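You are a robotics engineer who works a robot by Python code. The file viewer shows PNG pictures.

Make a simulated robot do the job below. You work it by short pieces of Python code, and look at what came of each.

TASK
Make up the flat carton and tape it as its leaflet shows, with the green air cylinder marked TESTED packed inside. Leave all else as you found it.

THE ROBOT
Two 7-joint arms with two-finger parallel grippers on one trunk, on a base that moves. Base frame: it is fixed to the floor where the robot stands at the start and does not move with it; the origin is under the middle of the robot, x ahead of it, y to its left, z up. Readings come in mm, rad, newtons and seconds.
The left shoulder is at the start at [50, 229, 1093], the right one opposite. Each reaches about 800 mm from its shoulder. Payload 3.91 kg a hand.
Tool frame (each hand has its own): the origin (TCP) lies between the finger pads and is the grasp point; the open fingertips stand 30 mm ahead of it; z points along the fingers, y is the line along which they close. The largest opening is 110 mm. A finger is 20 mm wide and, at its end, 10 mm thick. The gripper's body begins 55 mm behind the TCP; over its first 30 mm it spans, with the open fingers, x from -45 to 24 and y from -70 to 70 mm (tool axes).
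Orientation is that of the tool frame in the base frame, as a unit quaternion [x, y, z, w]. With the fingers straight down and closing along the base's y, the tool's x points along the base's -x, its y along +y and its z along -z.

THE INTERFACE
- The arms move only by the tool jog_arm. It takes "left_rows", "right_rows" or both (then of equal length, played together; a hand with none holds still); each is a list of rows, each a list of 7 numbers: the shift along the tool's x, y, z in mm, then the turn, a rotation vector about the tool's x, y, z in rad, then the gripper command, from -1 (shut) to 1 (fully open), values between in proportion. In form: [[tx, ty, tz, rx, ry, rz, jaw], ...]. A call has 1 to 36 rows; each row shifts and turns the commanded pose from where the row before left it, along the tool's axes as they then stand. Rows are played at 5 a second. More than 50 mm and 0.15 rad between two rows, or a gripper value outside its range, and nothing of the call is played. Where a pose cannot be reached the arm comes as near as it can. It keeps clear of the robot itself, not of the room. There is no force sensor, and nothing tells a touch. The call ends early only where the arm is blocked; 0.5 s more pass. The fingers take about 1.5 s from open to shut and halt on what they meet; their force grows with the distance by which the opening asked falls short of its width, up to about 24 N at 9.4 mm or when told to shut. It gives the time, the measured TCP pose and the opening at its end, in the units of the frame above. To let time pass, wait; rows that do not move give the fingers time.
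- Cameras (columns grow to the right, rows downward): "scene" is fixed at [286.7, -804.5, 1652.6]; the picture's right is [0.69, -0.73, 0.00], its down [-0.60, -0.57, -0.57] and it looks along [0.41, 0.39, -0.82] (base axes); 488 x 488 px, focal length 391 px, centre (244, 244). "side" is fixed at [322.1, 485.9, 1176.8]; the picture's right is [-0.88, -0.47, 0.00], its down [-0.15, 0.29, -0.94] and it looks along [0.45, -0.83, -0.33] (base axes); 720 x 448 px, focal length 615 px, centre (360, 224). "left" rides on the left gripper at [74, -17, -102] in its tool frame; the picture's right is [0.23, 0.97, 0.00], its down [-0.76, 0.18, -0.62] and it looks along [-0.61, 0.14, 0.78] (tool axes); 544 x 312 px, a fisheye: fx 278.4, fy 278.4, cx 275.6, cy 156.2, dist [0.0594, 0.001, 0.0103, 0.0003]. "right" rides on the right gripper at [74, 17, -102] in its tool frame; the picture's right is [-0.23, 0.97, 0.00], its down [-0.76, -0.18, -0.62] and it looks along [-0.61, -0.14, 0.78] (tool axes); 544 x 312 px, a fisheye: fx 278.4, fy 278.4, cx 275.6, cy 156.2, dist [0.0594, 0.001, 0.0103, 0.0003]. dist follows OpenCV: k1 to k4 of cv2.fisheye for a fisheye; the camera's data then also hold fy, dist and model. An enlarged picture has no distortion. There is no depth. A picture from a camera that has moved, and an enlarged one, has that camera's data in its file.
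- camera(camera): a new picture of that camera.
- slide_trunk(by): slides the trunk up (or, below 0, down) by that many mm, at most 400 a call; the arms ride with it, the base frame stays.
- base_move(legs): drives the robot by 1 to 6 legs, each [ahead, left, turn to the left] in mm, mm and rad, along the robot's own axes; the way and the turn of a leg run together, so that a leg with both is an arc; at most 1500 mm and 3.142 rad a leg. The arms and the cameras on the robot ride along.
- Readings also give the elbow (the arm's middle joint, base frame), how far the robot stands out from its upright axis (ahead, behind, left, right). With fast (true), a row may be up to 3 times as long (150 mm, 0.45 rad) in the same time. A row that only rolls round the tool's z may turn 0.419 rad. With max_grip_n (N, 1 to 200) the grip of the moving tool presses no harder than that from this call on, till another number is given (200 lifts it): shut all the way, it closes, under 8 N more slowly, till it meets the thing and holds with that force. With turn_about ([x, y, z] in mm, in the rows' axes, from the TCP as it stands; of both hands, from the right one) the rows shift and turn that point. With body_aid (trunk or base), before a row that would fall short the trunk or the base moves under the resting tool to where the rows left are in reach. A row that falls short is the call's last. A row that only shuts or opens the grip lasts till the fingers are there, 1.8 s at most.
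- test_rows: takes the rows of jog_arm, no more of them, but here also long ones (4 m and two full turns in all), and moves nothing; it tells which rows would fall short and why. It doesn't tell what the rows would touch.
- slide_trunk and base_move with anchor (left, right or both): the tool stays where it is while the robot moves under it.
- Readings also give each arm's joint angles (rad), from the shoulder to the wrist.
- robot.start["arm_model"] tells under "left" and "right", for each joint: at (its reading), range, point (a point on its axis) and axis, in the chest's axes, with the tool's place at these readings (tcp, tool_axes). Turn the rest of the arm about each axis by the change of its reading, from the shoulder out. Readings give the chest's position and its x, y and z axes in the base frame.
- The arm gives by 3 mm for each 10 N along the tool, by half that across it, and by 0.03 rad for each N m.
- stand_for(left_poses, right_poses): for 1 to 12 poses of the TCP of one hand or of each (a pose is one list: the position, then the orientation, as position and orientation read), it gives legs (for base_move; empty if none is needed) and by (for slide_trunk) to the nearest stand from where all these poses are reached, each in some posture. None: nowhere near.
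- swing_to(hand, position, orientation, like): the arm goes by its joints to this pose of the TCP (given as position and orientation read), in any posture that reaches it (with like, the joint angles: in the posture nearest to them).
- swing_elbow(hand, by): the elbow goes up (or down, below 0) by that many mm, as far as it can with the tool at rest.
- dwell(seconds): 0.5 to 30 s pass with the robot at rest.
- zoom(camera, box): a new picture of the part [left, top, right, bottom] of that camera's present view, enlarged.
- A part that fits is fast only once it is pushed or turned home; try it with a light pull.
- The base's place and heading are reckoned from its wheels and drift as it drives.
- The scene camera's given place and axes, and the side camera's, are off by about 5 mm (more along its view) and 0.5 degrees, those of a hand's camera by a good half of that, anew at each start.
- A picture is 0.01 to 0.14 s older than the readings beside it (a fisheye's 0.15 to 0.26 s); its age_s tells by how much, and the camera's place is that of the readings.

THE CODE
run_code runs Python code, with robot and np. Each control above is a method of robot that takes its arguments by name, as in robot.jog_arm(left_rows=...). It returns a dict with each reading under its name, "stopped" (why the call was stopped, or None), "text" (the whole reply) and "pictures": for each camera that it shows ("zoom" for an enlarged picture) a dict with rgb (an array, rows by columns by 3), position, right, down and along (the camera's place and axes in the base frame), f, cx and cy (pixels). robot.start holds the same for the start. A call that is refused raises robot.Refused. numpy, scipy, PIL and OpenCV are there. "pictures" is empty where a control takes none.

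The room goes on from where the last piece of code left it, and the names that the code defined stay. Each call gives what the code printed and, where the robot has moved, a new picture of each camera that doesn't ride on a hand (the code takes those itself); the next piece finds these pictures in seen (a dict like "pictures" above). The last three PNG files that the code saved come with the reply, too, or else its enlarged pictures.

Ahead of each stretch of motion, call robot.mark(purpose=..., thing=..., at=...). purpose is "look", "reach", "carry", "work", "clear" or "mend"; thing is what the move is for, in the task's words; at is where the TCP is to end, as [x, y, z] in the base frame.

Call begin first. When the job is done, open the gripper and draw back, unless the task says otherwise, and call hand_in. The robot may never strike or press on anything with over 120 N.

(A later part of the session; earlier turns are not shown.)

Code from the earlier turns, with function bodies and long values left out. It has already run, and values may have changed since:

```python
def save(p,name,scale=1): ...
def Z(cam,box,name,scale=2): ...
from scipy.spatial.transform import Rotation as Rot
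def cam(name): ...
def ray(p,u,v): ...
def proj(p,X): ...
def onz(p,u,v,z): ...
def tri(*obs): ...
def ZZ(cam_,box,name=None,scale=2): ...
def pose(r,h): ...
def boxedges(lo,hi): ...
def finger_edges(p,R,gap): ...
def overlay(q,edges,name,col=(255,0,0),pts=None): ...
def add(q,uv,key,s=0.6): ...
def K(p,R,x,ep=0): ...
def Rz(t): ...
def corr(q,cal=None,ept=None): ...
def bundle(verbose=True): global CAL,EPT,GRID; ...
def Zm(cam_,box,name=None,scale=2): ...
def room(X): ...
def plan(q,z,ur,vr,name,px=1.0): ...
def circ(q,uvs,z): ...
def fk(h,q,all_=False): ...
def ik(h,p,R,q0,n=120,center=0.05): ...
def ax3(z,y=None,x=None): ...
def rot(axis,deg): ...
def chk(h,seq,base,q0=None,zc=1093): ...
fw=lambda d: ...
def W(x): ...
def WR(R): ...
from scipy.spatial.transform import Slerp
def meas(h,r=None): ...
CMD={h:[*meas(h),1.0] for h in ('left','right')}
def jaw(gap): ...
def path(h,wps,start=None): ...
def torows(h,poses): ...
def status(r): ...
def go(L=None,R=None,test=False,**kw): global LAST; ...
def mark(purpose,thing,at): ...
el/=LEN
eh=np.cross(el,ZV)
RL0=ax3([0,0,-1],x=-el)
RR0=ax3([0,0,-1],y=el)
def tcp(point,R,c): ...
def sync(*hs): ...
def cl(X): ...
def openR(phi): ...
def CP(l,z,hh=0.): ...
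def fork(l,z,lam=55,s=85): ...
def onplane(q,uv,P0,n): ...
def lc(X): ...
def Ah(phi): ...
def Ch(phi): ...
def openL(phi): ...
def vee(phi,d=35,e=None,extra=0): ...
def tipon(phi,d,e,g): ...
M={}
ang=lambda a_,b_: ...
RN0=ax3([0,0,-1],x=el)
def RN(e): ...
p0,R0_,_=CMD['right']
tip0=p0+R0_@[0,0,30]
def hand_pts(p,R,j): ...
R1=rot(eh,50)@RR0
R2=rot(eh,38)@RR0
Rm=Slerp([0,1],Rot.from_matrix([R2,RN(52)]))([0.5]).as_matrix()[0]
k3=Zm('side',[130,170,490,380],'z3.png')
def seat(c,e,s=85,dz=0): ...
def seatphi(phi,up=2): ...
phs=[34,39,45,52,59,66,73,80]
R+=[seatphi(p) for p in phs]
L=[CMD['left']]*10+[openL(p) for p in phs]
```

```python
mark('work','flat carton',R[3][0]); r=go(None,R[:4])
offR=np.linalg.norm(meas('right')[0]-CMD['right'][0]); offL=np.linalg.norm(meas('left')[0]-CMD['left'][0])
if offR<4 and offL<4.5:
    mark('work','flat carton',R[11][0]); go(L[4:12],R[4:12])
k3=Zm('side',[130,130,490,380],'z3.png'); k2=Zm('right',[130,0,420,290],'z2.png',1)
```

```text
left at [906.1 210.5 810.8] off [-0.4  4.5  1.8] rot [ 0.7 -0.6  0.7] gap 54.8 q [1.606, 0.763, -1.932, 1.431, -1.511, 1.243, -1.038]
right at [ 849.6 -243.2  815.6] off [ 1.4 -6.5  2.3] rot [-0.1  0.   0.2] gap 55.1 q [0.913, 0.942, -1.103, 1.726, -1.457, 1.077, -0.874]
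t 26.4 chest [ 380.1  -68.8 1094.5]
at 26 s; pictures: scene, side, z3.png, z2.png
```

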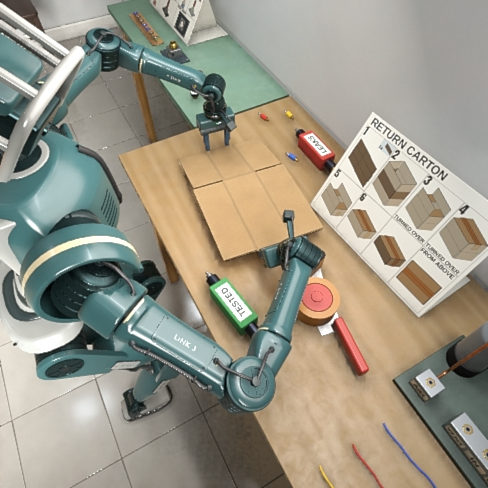

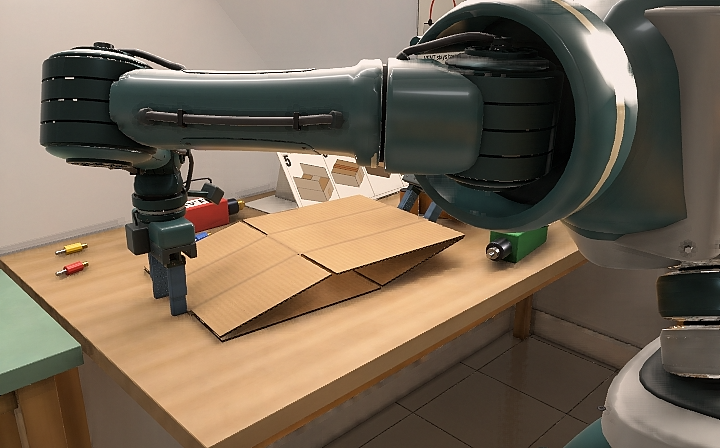

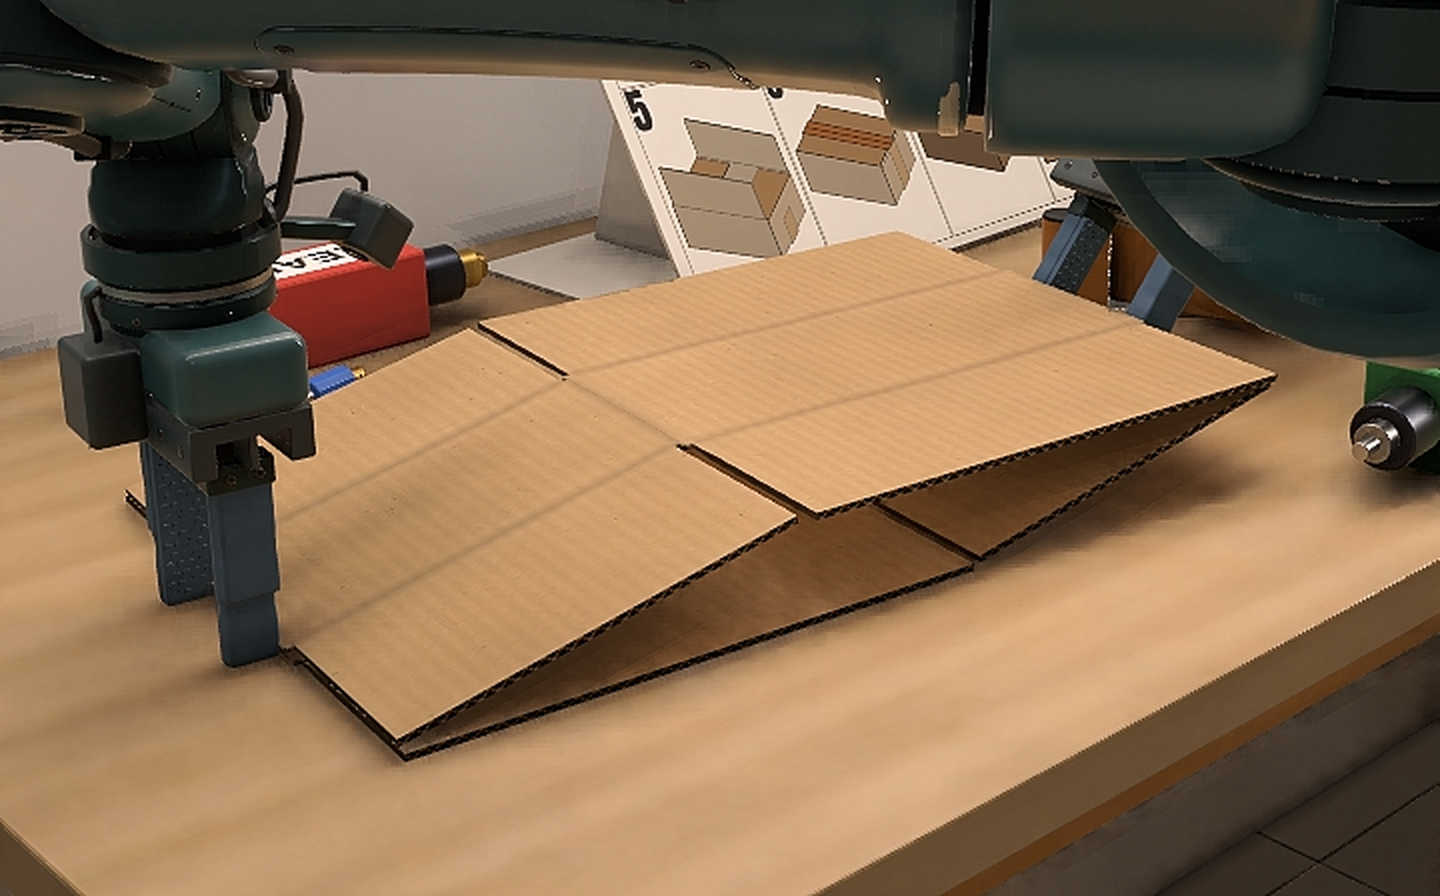

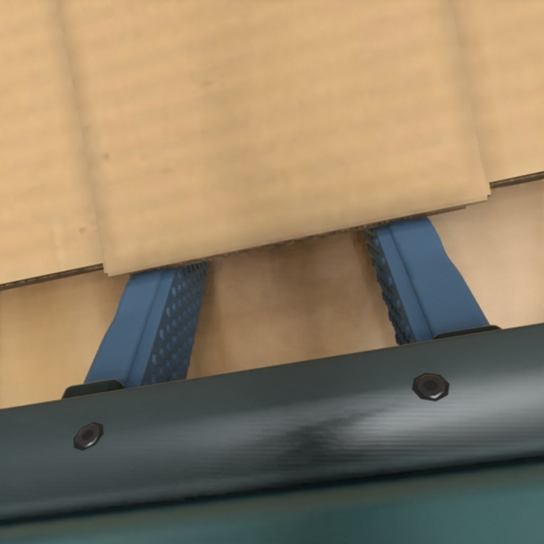

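```python
p,R_=meas('right'); print('contact now',lc(p+R_@[13.75,0,0]),'model',Ch(14))
def flat(phi,up=3,pre=2,s=30):
    e=np.interp(phi,[14,32,90,112],[52,80,104,116]); return seat(Ch(phi)+[pre,up],e,s)
phs=[16,19,23,28,33,39,45,52,59,66,73,80]
R=[flat(p) for p in phs]; L=[openL(max(p,32)) for p in phs]
print(lc(CMD['right'][0]),lc(R[0][0]),lc(R[1][0]),lc(CMD['left'][0]),lc(L[0][0]))
go(L+[openL(p) for p in (88,96,104,112)],R+[flat(p) for p in (88,96,104,112)],test=True);
```

```text
contact now [-431.9    2.2  824. ] model [-430.4  824.3]
[-436.5    0.   813.3] [-438.1    0.   825.4] [-435.9    0.   835.2] [ 10.  -0. 809.] [  8.8   0.  809.5]
left_rows 16 max step 4.2 0.111
right_rows 16 max step 24.9 0.136
every row is in reach
at 26 s; pictures: scene, side
```

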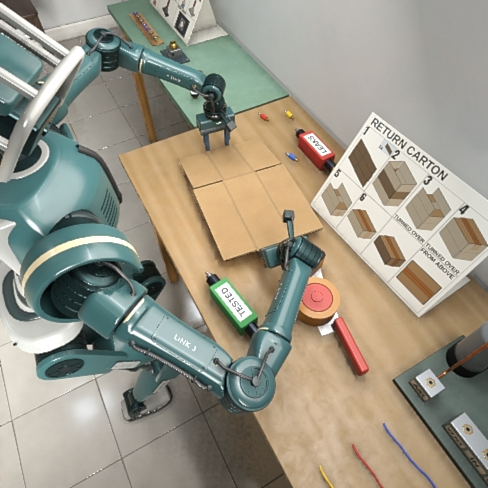

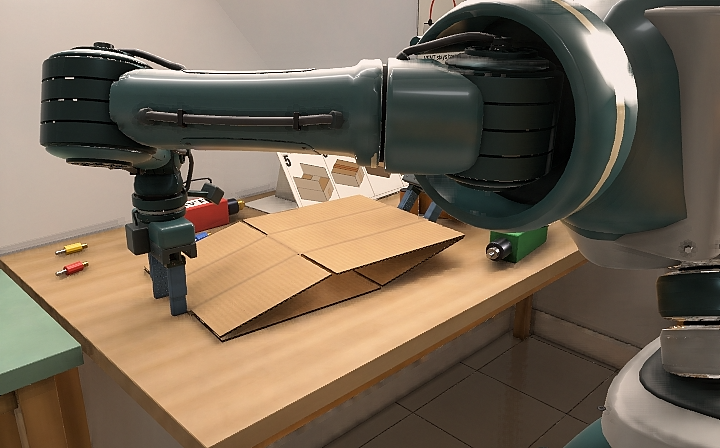

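```python
mark('work','flat carton',R[-1][0]); go(L,R)
k3=Zm('side',[130,130,490,380],'z3.png'); k2=Zm('right',[130,0,420,290],'z2.png',1)
```

```text
left at [906.9 220.8 809.8] off [-1.4  1.1 -1.5] rot [ 0.3 -0.2  0.4] gap 55.1 q [1.358, 0.874, -1.662, 1.119, -0.894, 1.267, -1.658]
right at [ 865.7 -103.7  964.1] off [0.3 1.6 2.9] rot [-0.2 -0.1  0.2] gap 55.0 q [1.689, 0.209, -1.555, 1.382, -1.511, 1.801, -0.271]
t 29.3 chest [ 381.1  -69.2 1094.1]
at 29 s; pictures: scene, side, z3.png, z2.png
```

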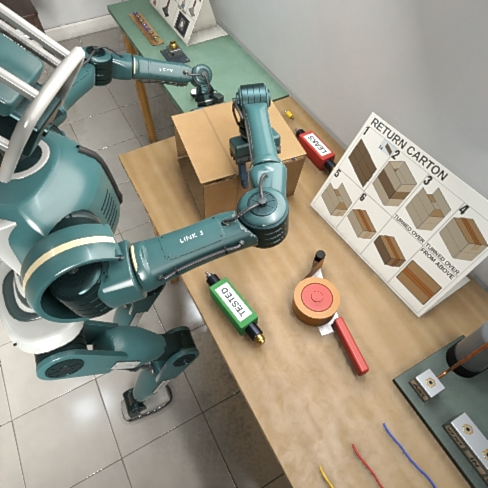

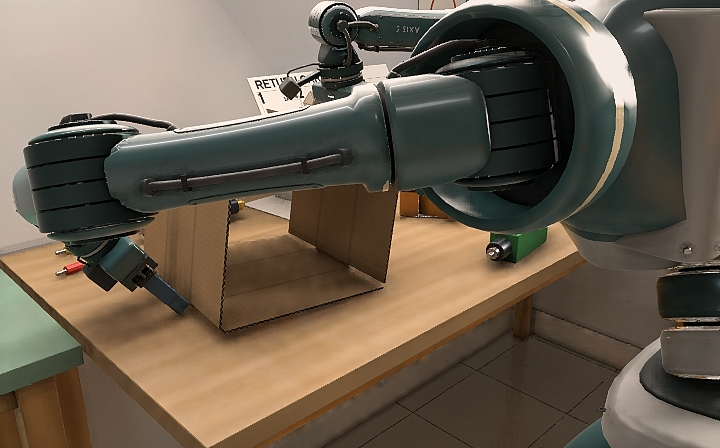

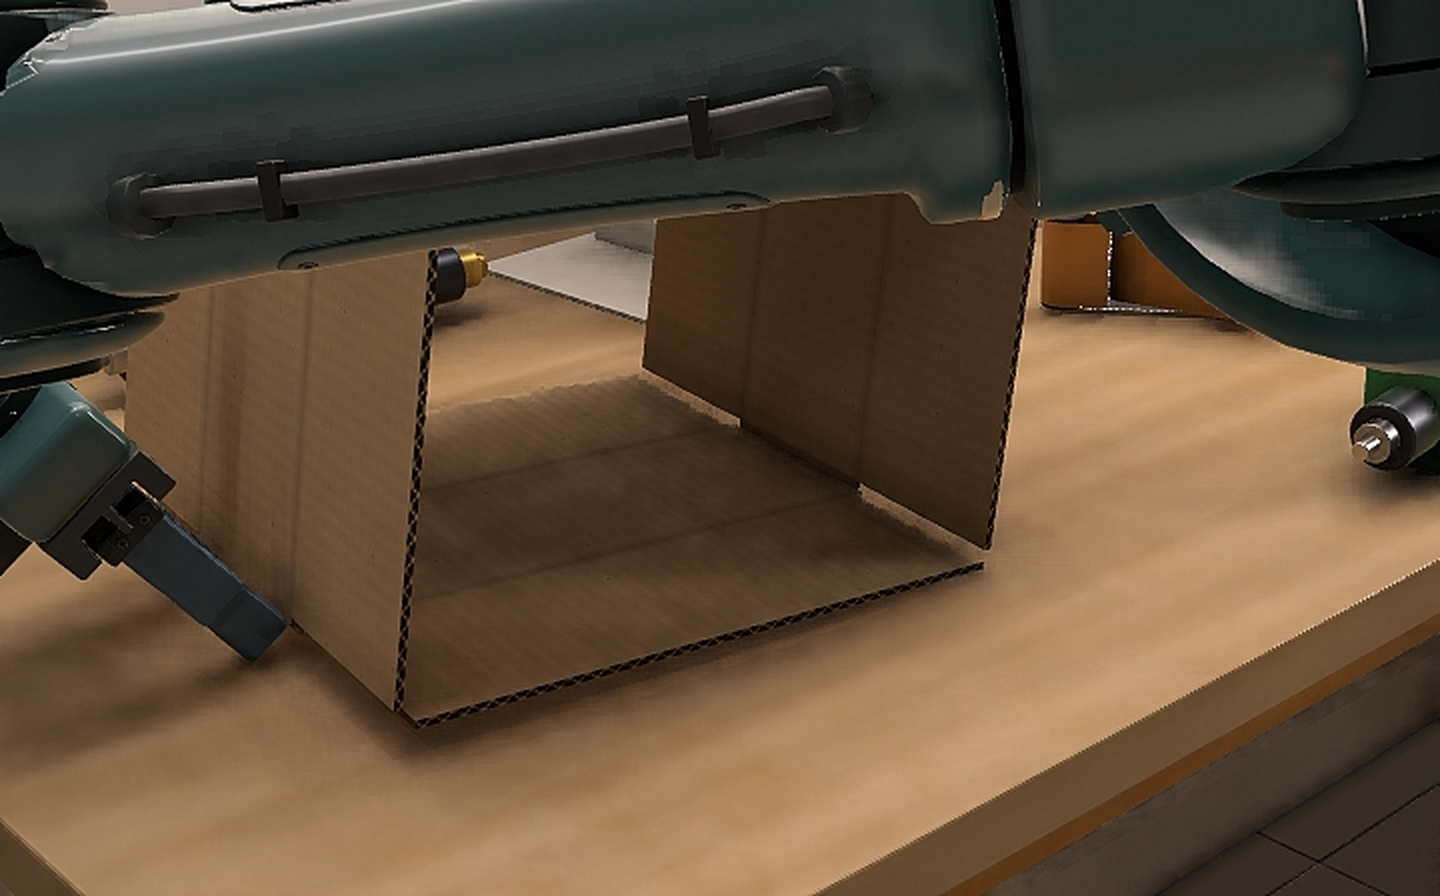

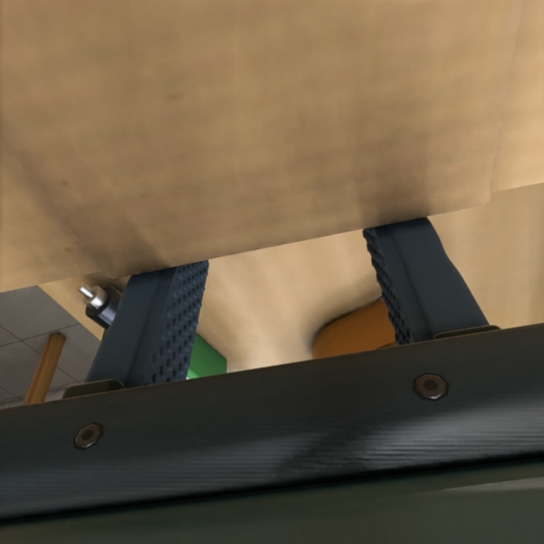

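```python
for n,uv,hh in (('A',(395,707),-136),('A up',(429,252),-136),('Abot',(417,722),-140),('B long',(983,564),-140),('B short',(992,548),-136),('B up',(1037,220),-136)): M[n]=lc(onplane(k3,uv,CP(0,0,hh),eh)); print(n,M[n])
print(ang(M['A'],M['A up']),ang(M['Abot'],M['B long']),ang(M['B short'],M['B up']))
p,R_=meas('left'); print(lc(p+R_@[10,0,30]),lc(p+R_@[-10,0,30]))
k1=Zm('left',[130,0,420,290],'z1.png',1); k4=Zm('scene',[150,50,330,230],'z2.png')
```

```text
A [  -1.2 -136.   799.7]
A up [ -26.3 -136.   959.1]
Abot [  -7.  -140.   793.7]
B long [-257.9 -140.   782.6]
B short [-265.9 -136.   786.1]
B up [-286.6 -136.   923.9]
81.03327370240578 -2.541592653893031 81.44254769393066
[ -1.6  -1.3 792.2] [ 14.2  -1.3 780. ]
at 29 s; pictures: z1.png, z2.png
```

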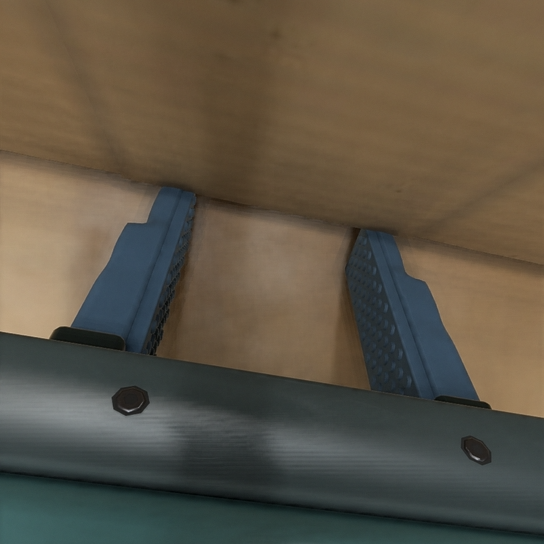

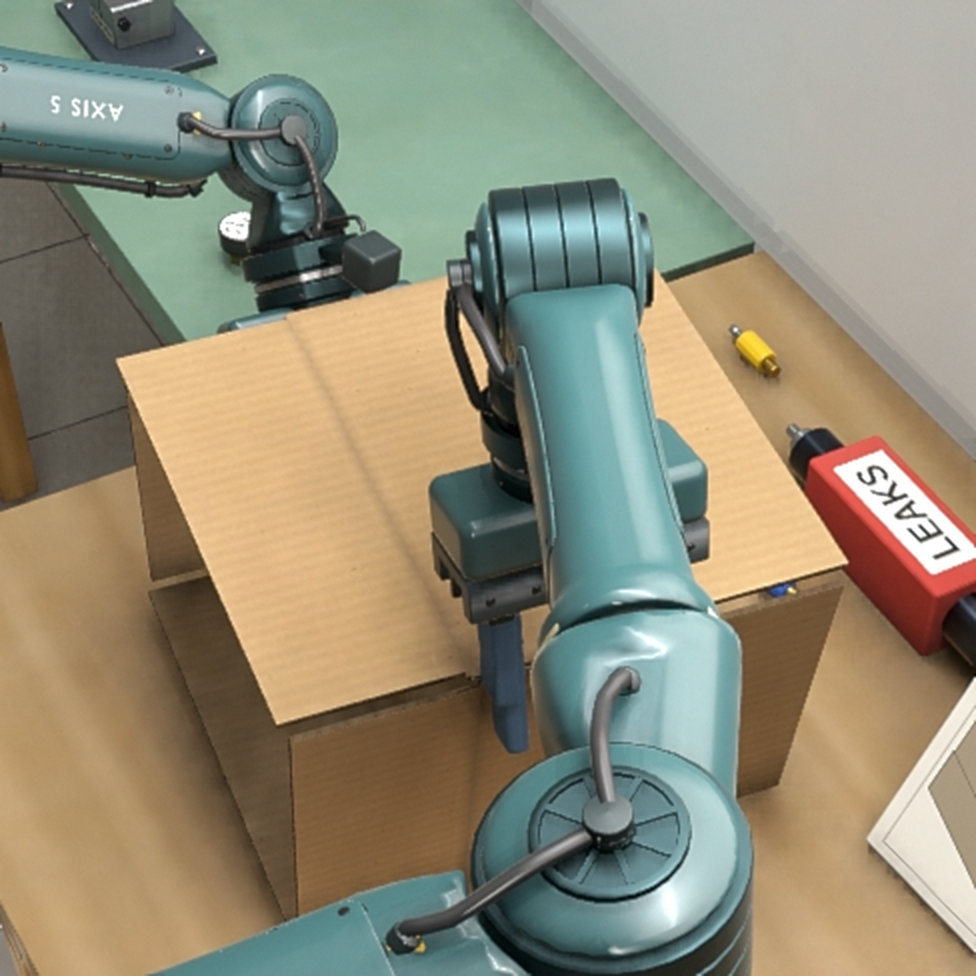

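```python
def stopL(lam):
    R=rot(eh,-lam)@RL0; return tcp(CP(-2.5,781.5+20*np.sin(np.radians(lam))),R,[10,0,30]),R,jaw(55)
phs=[86,92,98,103,107,110]
L=[stopL(x) for x in (44,50,55,59,61,62)]; R=[flat(p,up=1,pre=0) for p in phs]
mark('work','flat carton',R[-1][0]); go(L,R)
k3=Zm('side',[30,130,490,380],'z3.png'); k4=Zm('scene',[130,40,330,240],'z2.png'); k1=Zm('left',[130,0,420,290],'z1.png',1)
```

```text
left at [906.4 223.6 802. ] off [-2.6 -0.9 -2.4] rot [ 0.  -0.5  0.3] gap 54.8 q [1.159, 0.757, -1.492, 0.73, -0.557, 1.534, -1.969]
right at [875.4 -13.4 957.5] off [-1.8  2.3  2.9] rot [-0.1 -0.1  0.2] gap 54.5 q [1.747, -0.314, -1.784, 0.74, -1.442, 1.915, -0.44]
t 31.1 chest [ 380.7  -69.  1094.1]
at 31 s; pictures: scene, side, z3.png, z2.png, z1.png
```

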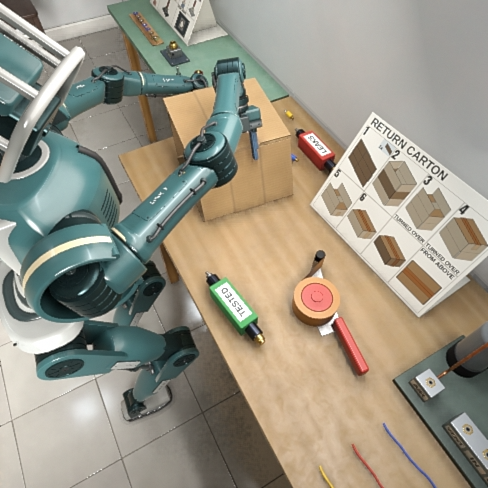

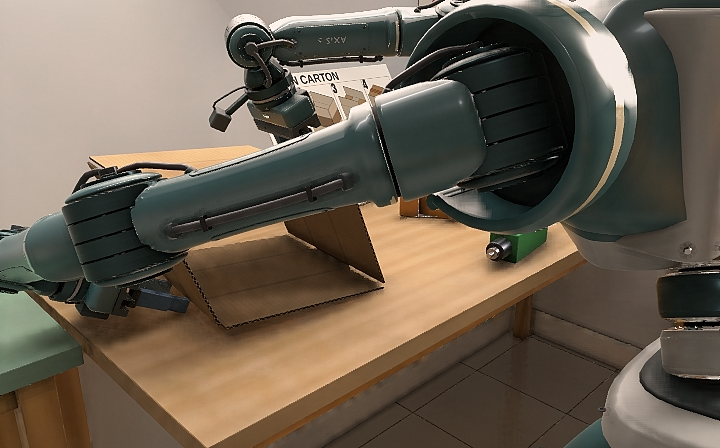

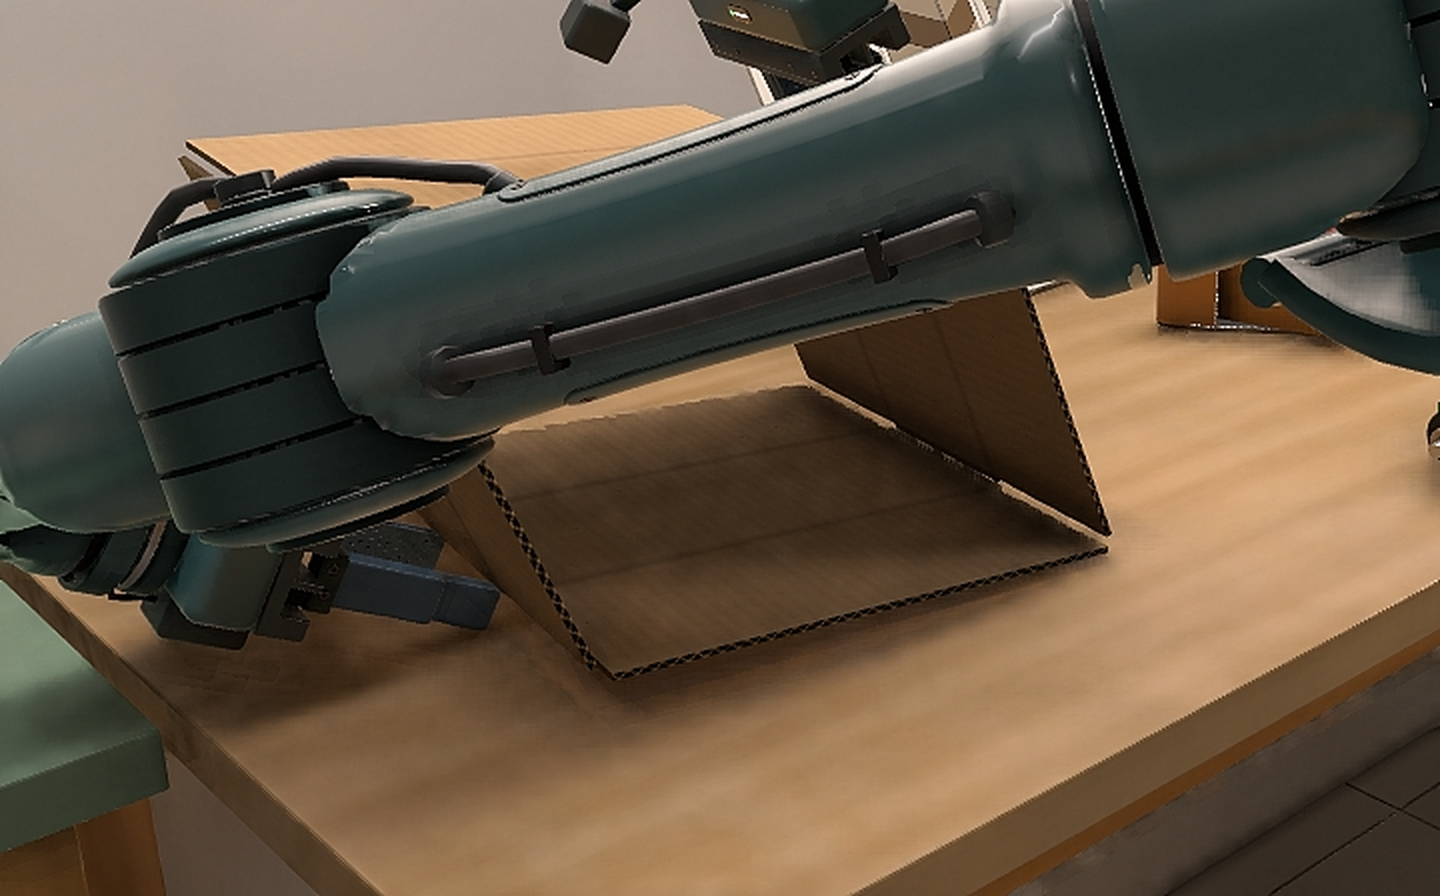

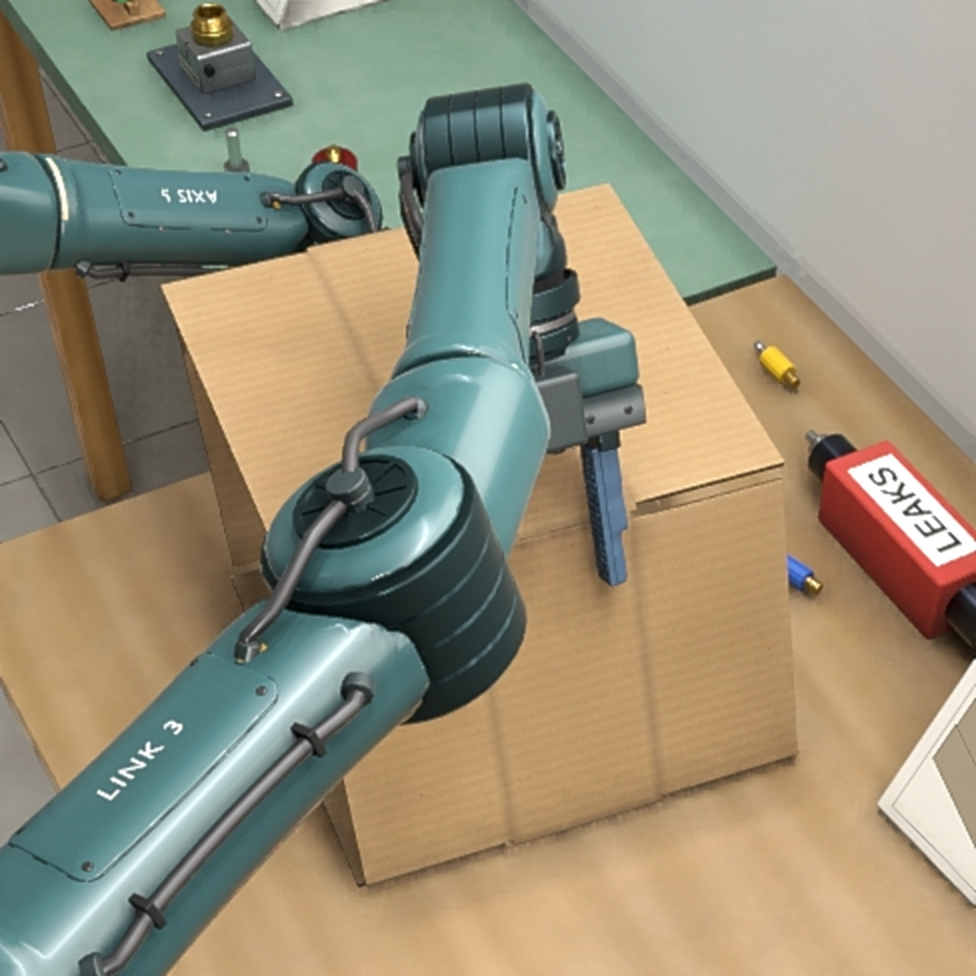

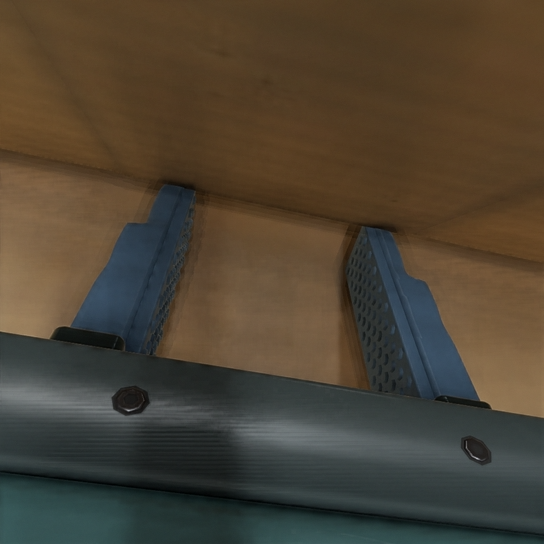

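```python
for n,uv,hh in (('A',(591,667),-136),('A up',(482,465),-136),('Abot',(615,676),-140),('B long',(1108,548),-140),('B short',(1111,533),-136),('B up',(1028,290),-136)): M[n]=lc(onplane(k3,uv,CP(0,0,hh),eh))
print('phi',ang(M['A'],M['A up'])-ang(M['Abot'],M['B long']),ang(M['B short'],M['B up'])-ang(M['Abot'],M['B long']))
phs=[108,103,97,90,83,76,70,66]
R=[flat(p,up=1,pre=0) for p in phs]
L=[stopL(x) for x in (61,59,56,52,49,46,45,45)]
mark('work','flat carton',R[-1][0]); go(L,R)
k3=Zm('side',[130,130,490,380],'z3.png'); k2=Zm('right',[130,0,420,290],'z2.png',1)
```

```text
phi 113.7434149263922 114.00269479773438
left at [906.6 221.9 809.4] off [-2.   0.3 -0.4] rot [-0.1 -0.3  0.5] gap 54.8 q [1.288, 0.859, -1.592, 1.025, -0.792, 1.326, -1.756]
right at [ 860.  -147.6  949.4] off [0.2 0.4 4.2] rot [ 0.1 -0.2  0.2] gap 55.0 q [1.74, 0.407, -1.656, 1.56, -1.44, 1.621, -0.295]
t 33.3 chest [ 380.7  -69.1 1094.1]
at 33 s; pictures: scene, side, z3.png, z2.png
```

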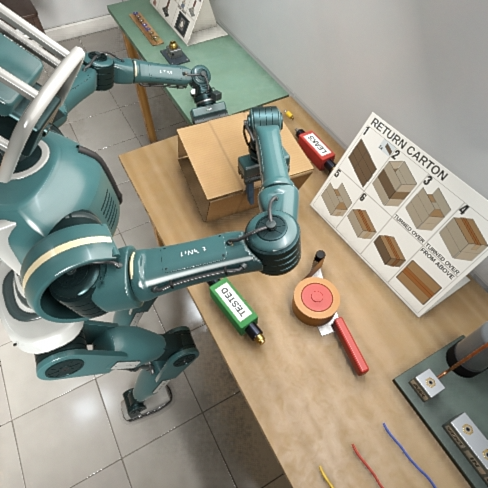

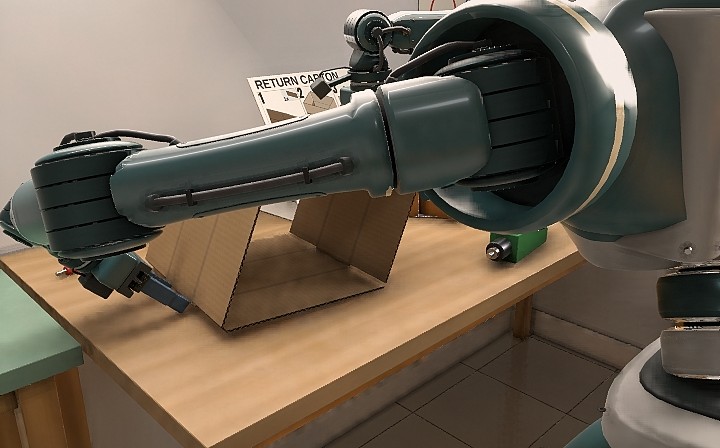

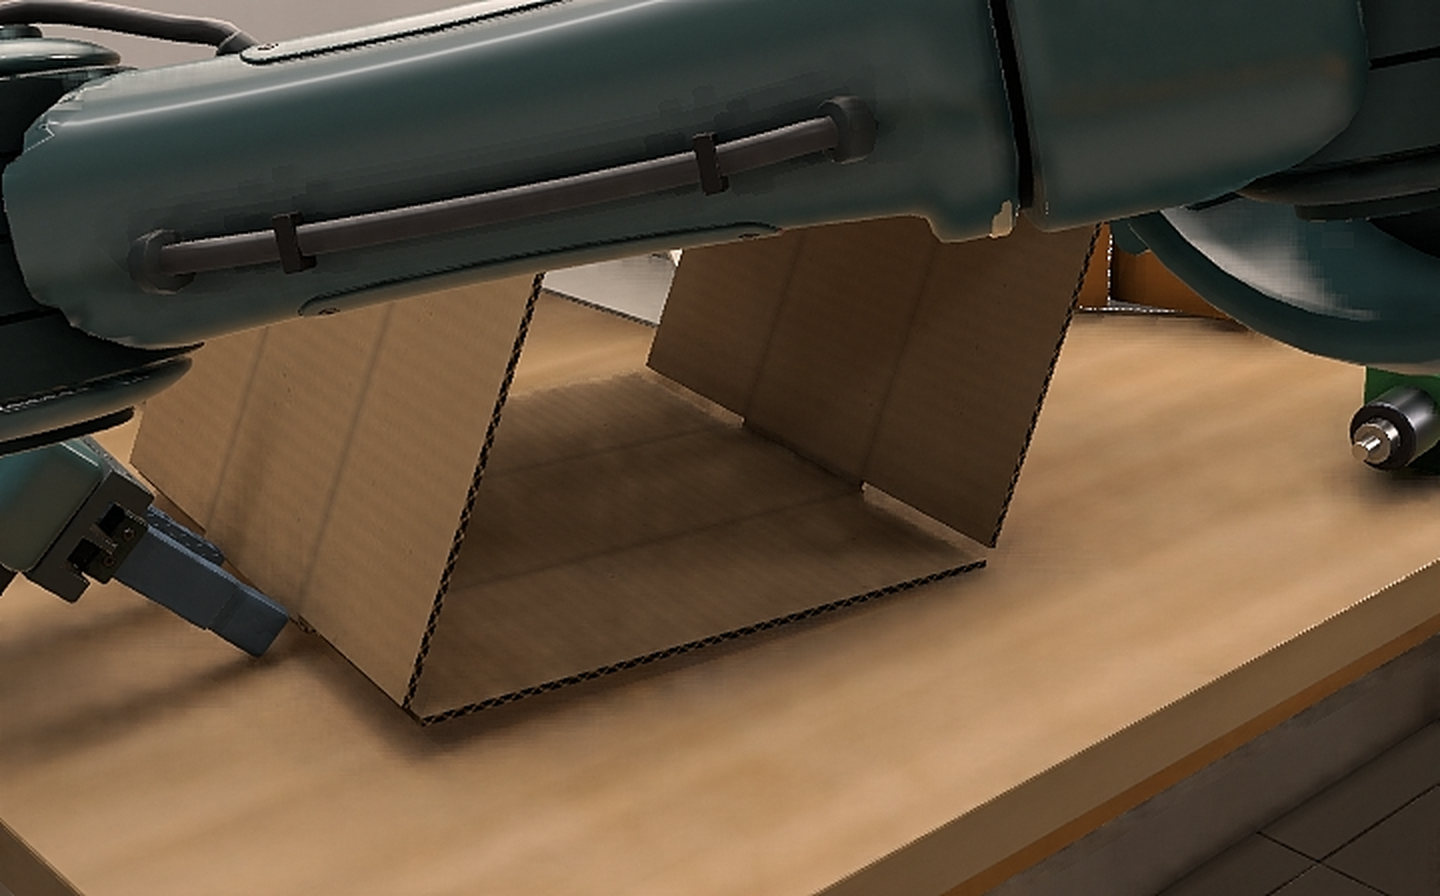

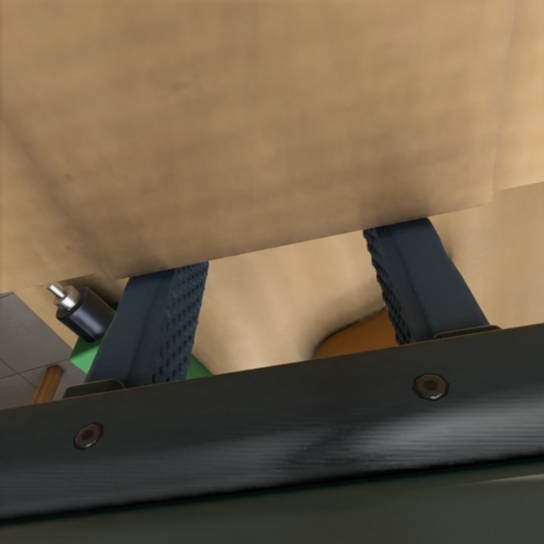

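```python
phs=[60,54,49]
R=[flat(p,up=1,pre=0) for p in phs]
L=[stopL(x) for x in (40,35,30)]
mark('work','flat carton',R[-1][0]); go(L,R)
k3=Zm('side',[130,130,490,380],'z3.png'); k2=Zm('right',[130,0,420,290],'z2.png',1)
```

```text
left at [906.9 218.7 813.5] off [-1.   1.6  1. ] rot [ 0.2 -0.7  0.4] gap 54.6 q [1.421, 0.883, -1.714, 1.218, -1.033, 1.215, -1.531]
right at [ 854.5 -191.2  918.9] off [ 0.3 -0.8  3.5] rot [-0.2 -0.1  0.2] gap 54.9 q [1.686, 0.609, -1.679, 1.7, -1.468, 1.473, -0.356]
t 34.3 chest [ 380.7  -67.1 1094.6]
at 34 s; pictures: scene, side, z3.png, z2.png
```

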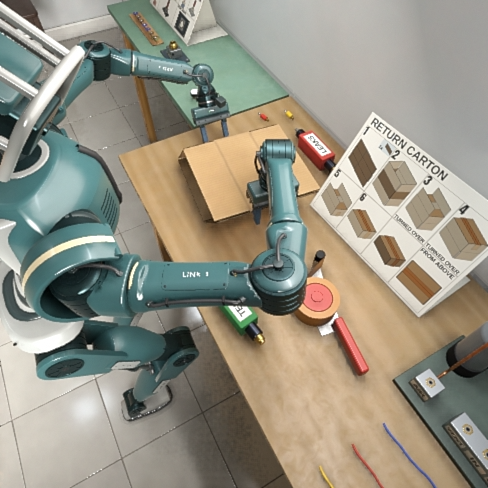

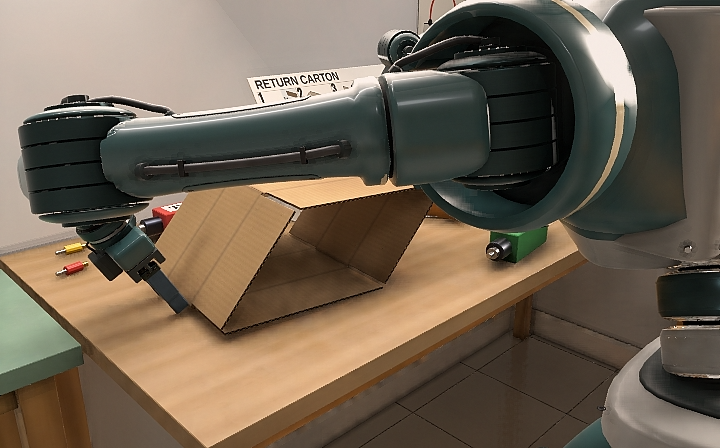

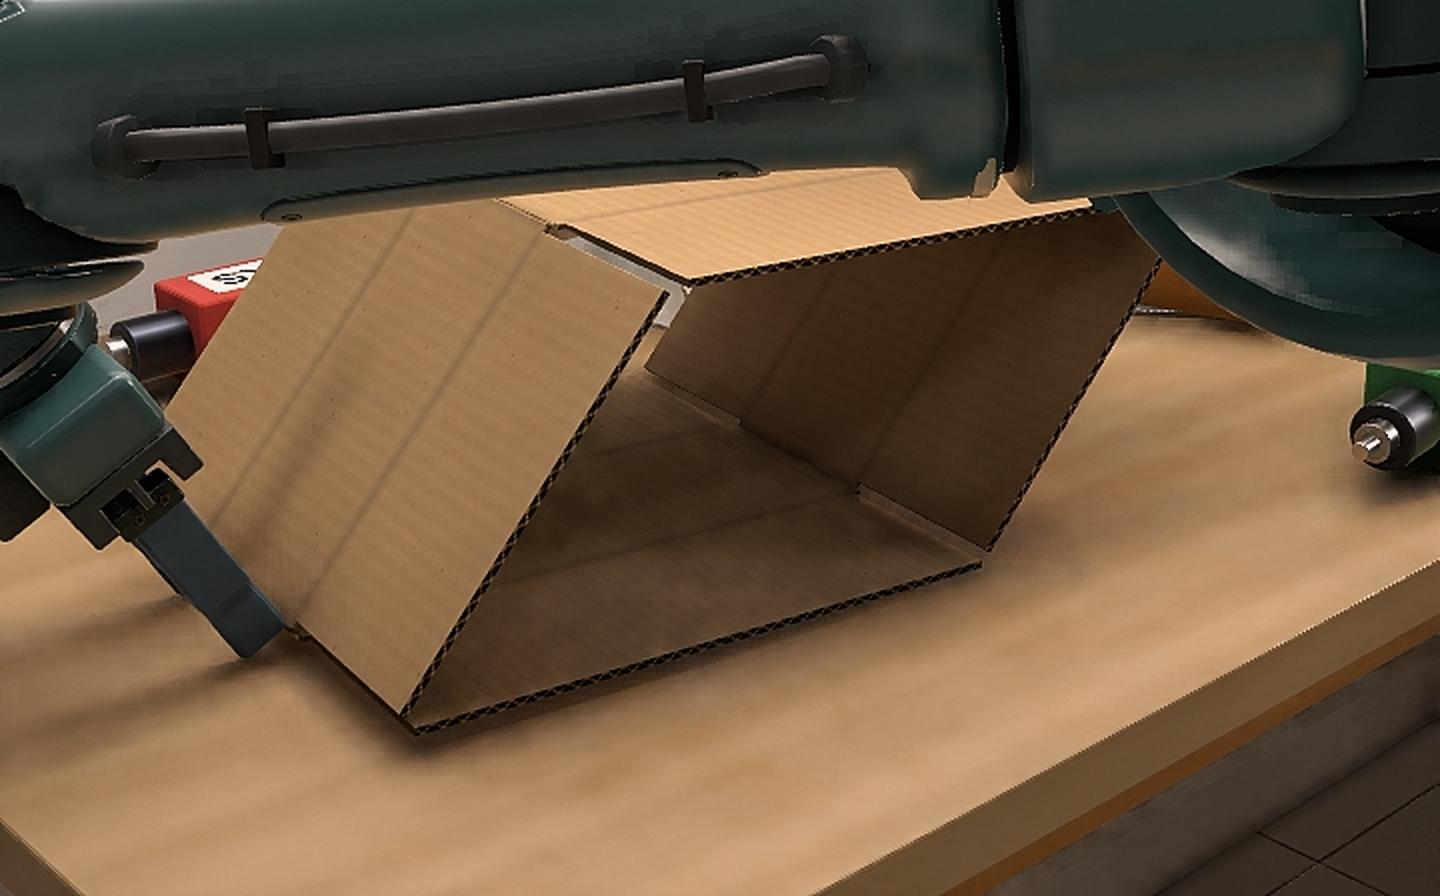

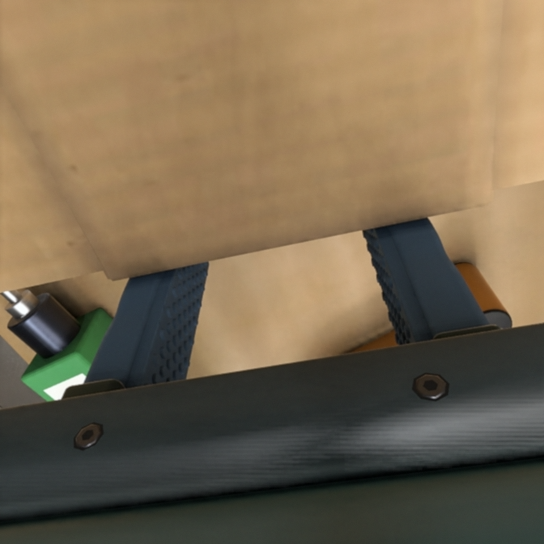

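```python
phs=[43,37,32]
R=[flat(p,up=1,pre=0) for p in phs]
L=[stopL(x) for x in (23,16,10)]
mark('work','flat carton',R[-1][0]); go(L,R)
k3=Zm('side',[130,130,490,380],'z3.png'); k2=Zm('right',[130,0,420,290],'z2.png',1)
```

```text
left at [906.9 211.5 813.4] off [0.  2.9 0.6] rot [ 0.7 -0.6  0.5] gap 54.9 q [1.559, 0.82, -1.857, 1.388, -1.374, 1.206, -1.185]
right at [ 849.6 -223.6  876.8] off [-0.4 -1.   2.9] rot [-0.2 -0.   0.3] gap 54.9 q [1.58, 0.77, -1.677, 1.772, -1.511, 1.318, -0.454]
t 35.3 chest [ 380.8  -67.4 1094.6]
at 35 s; pictures: scene, side, z3.png, z2.png
```

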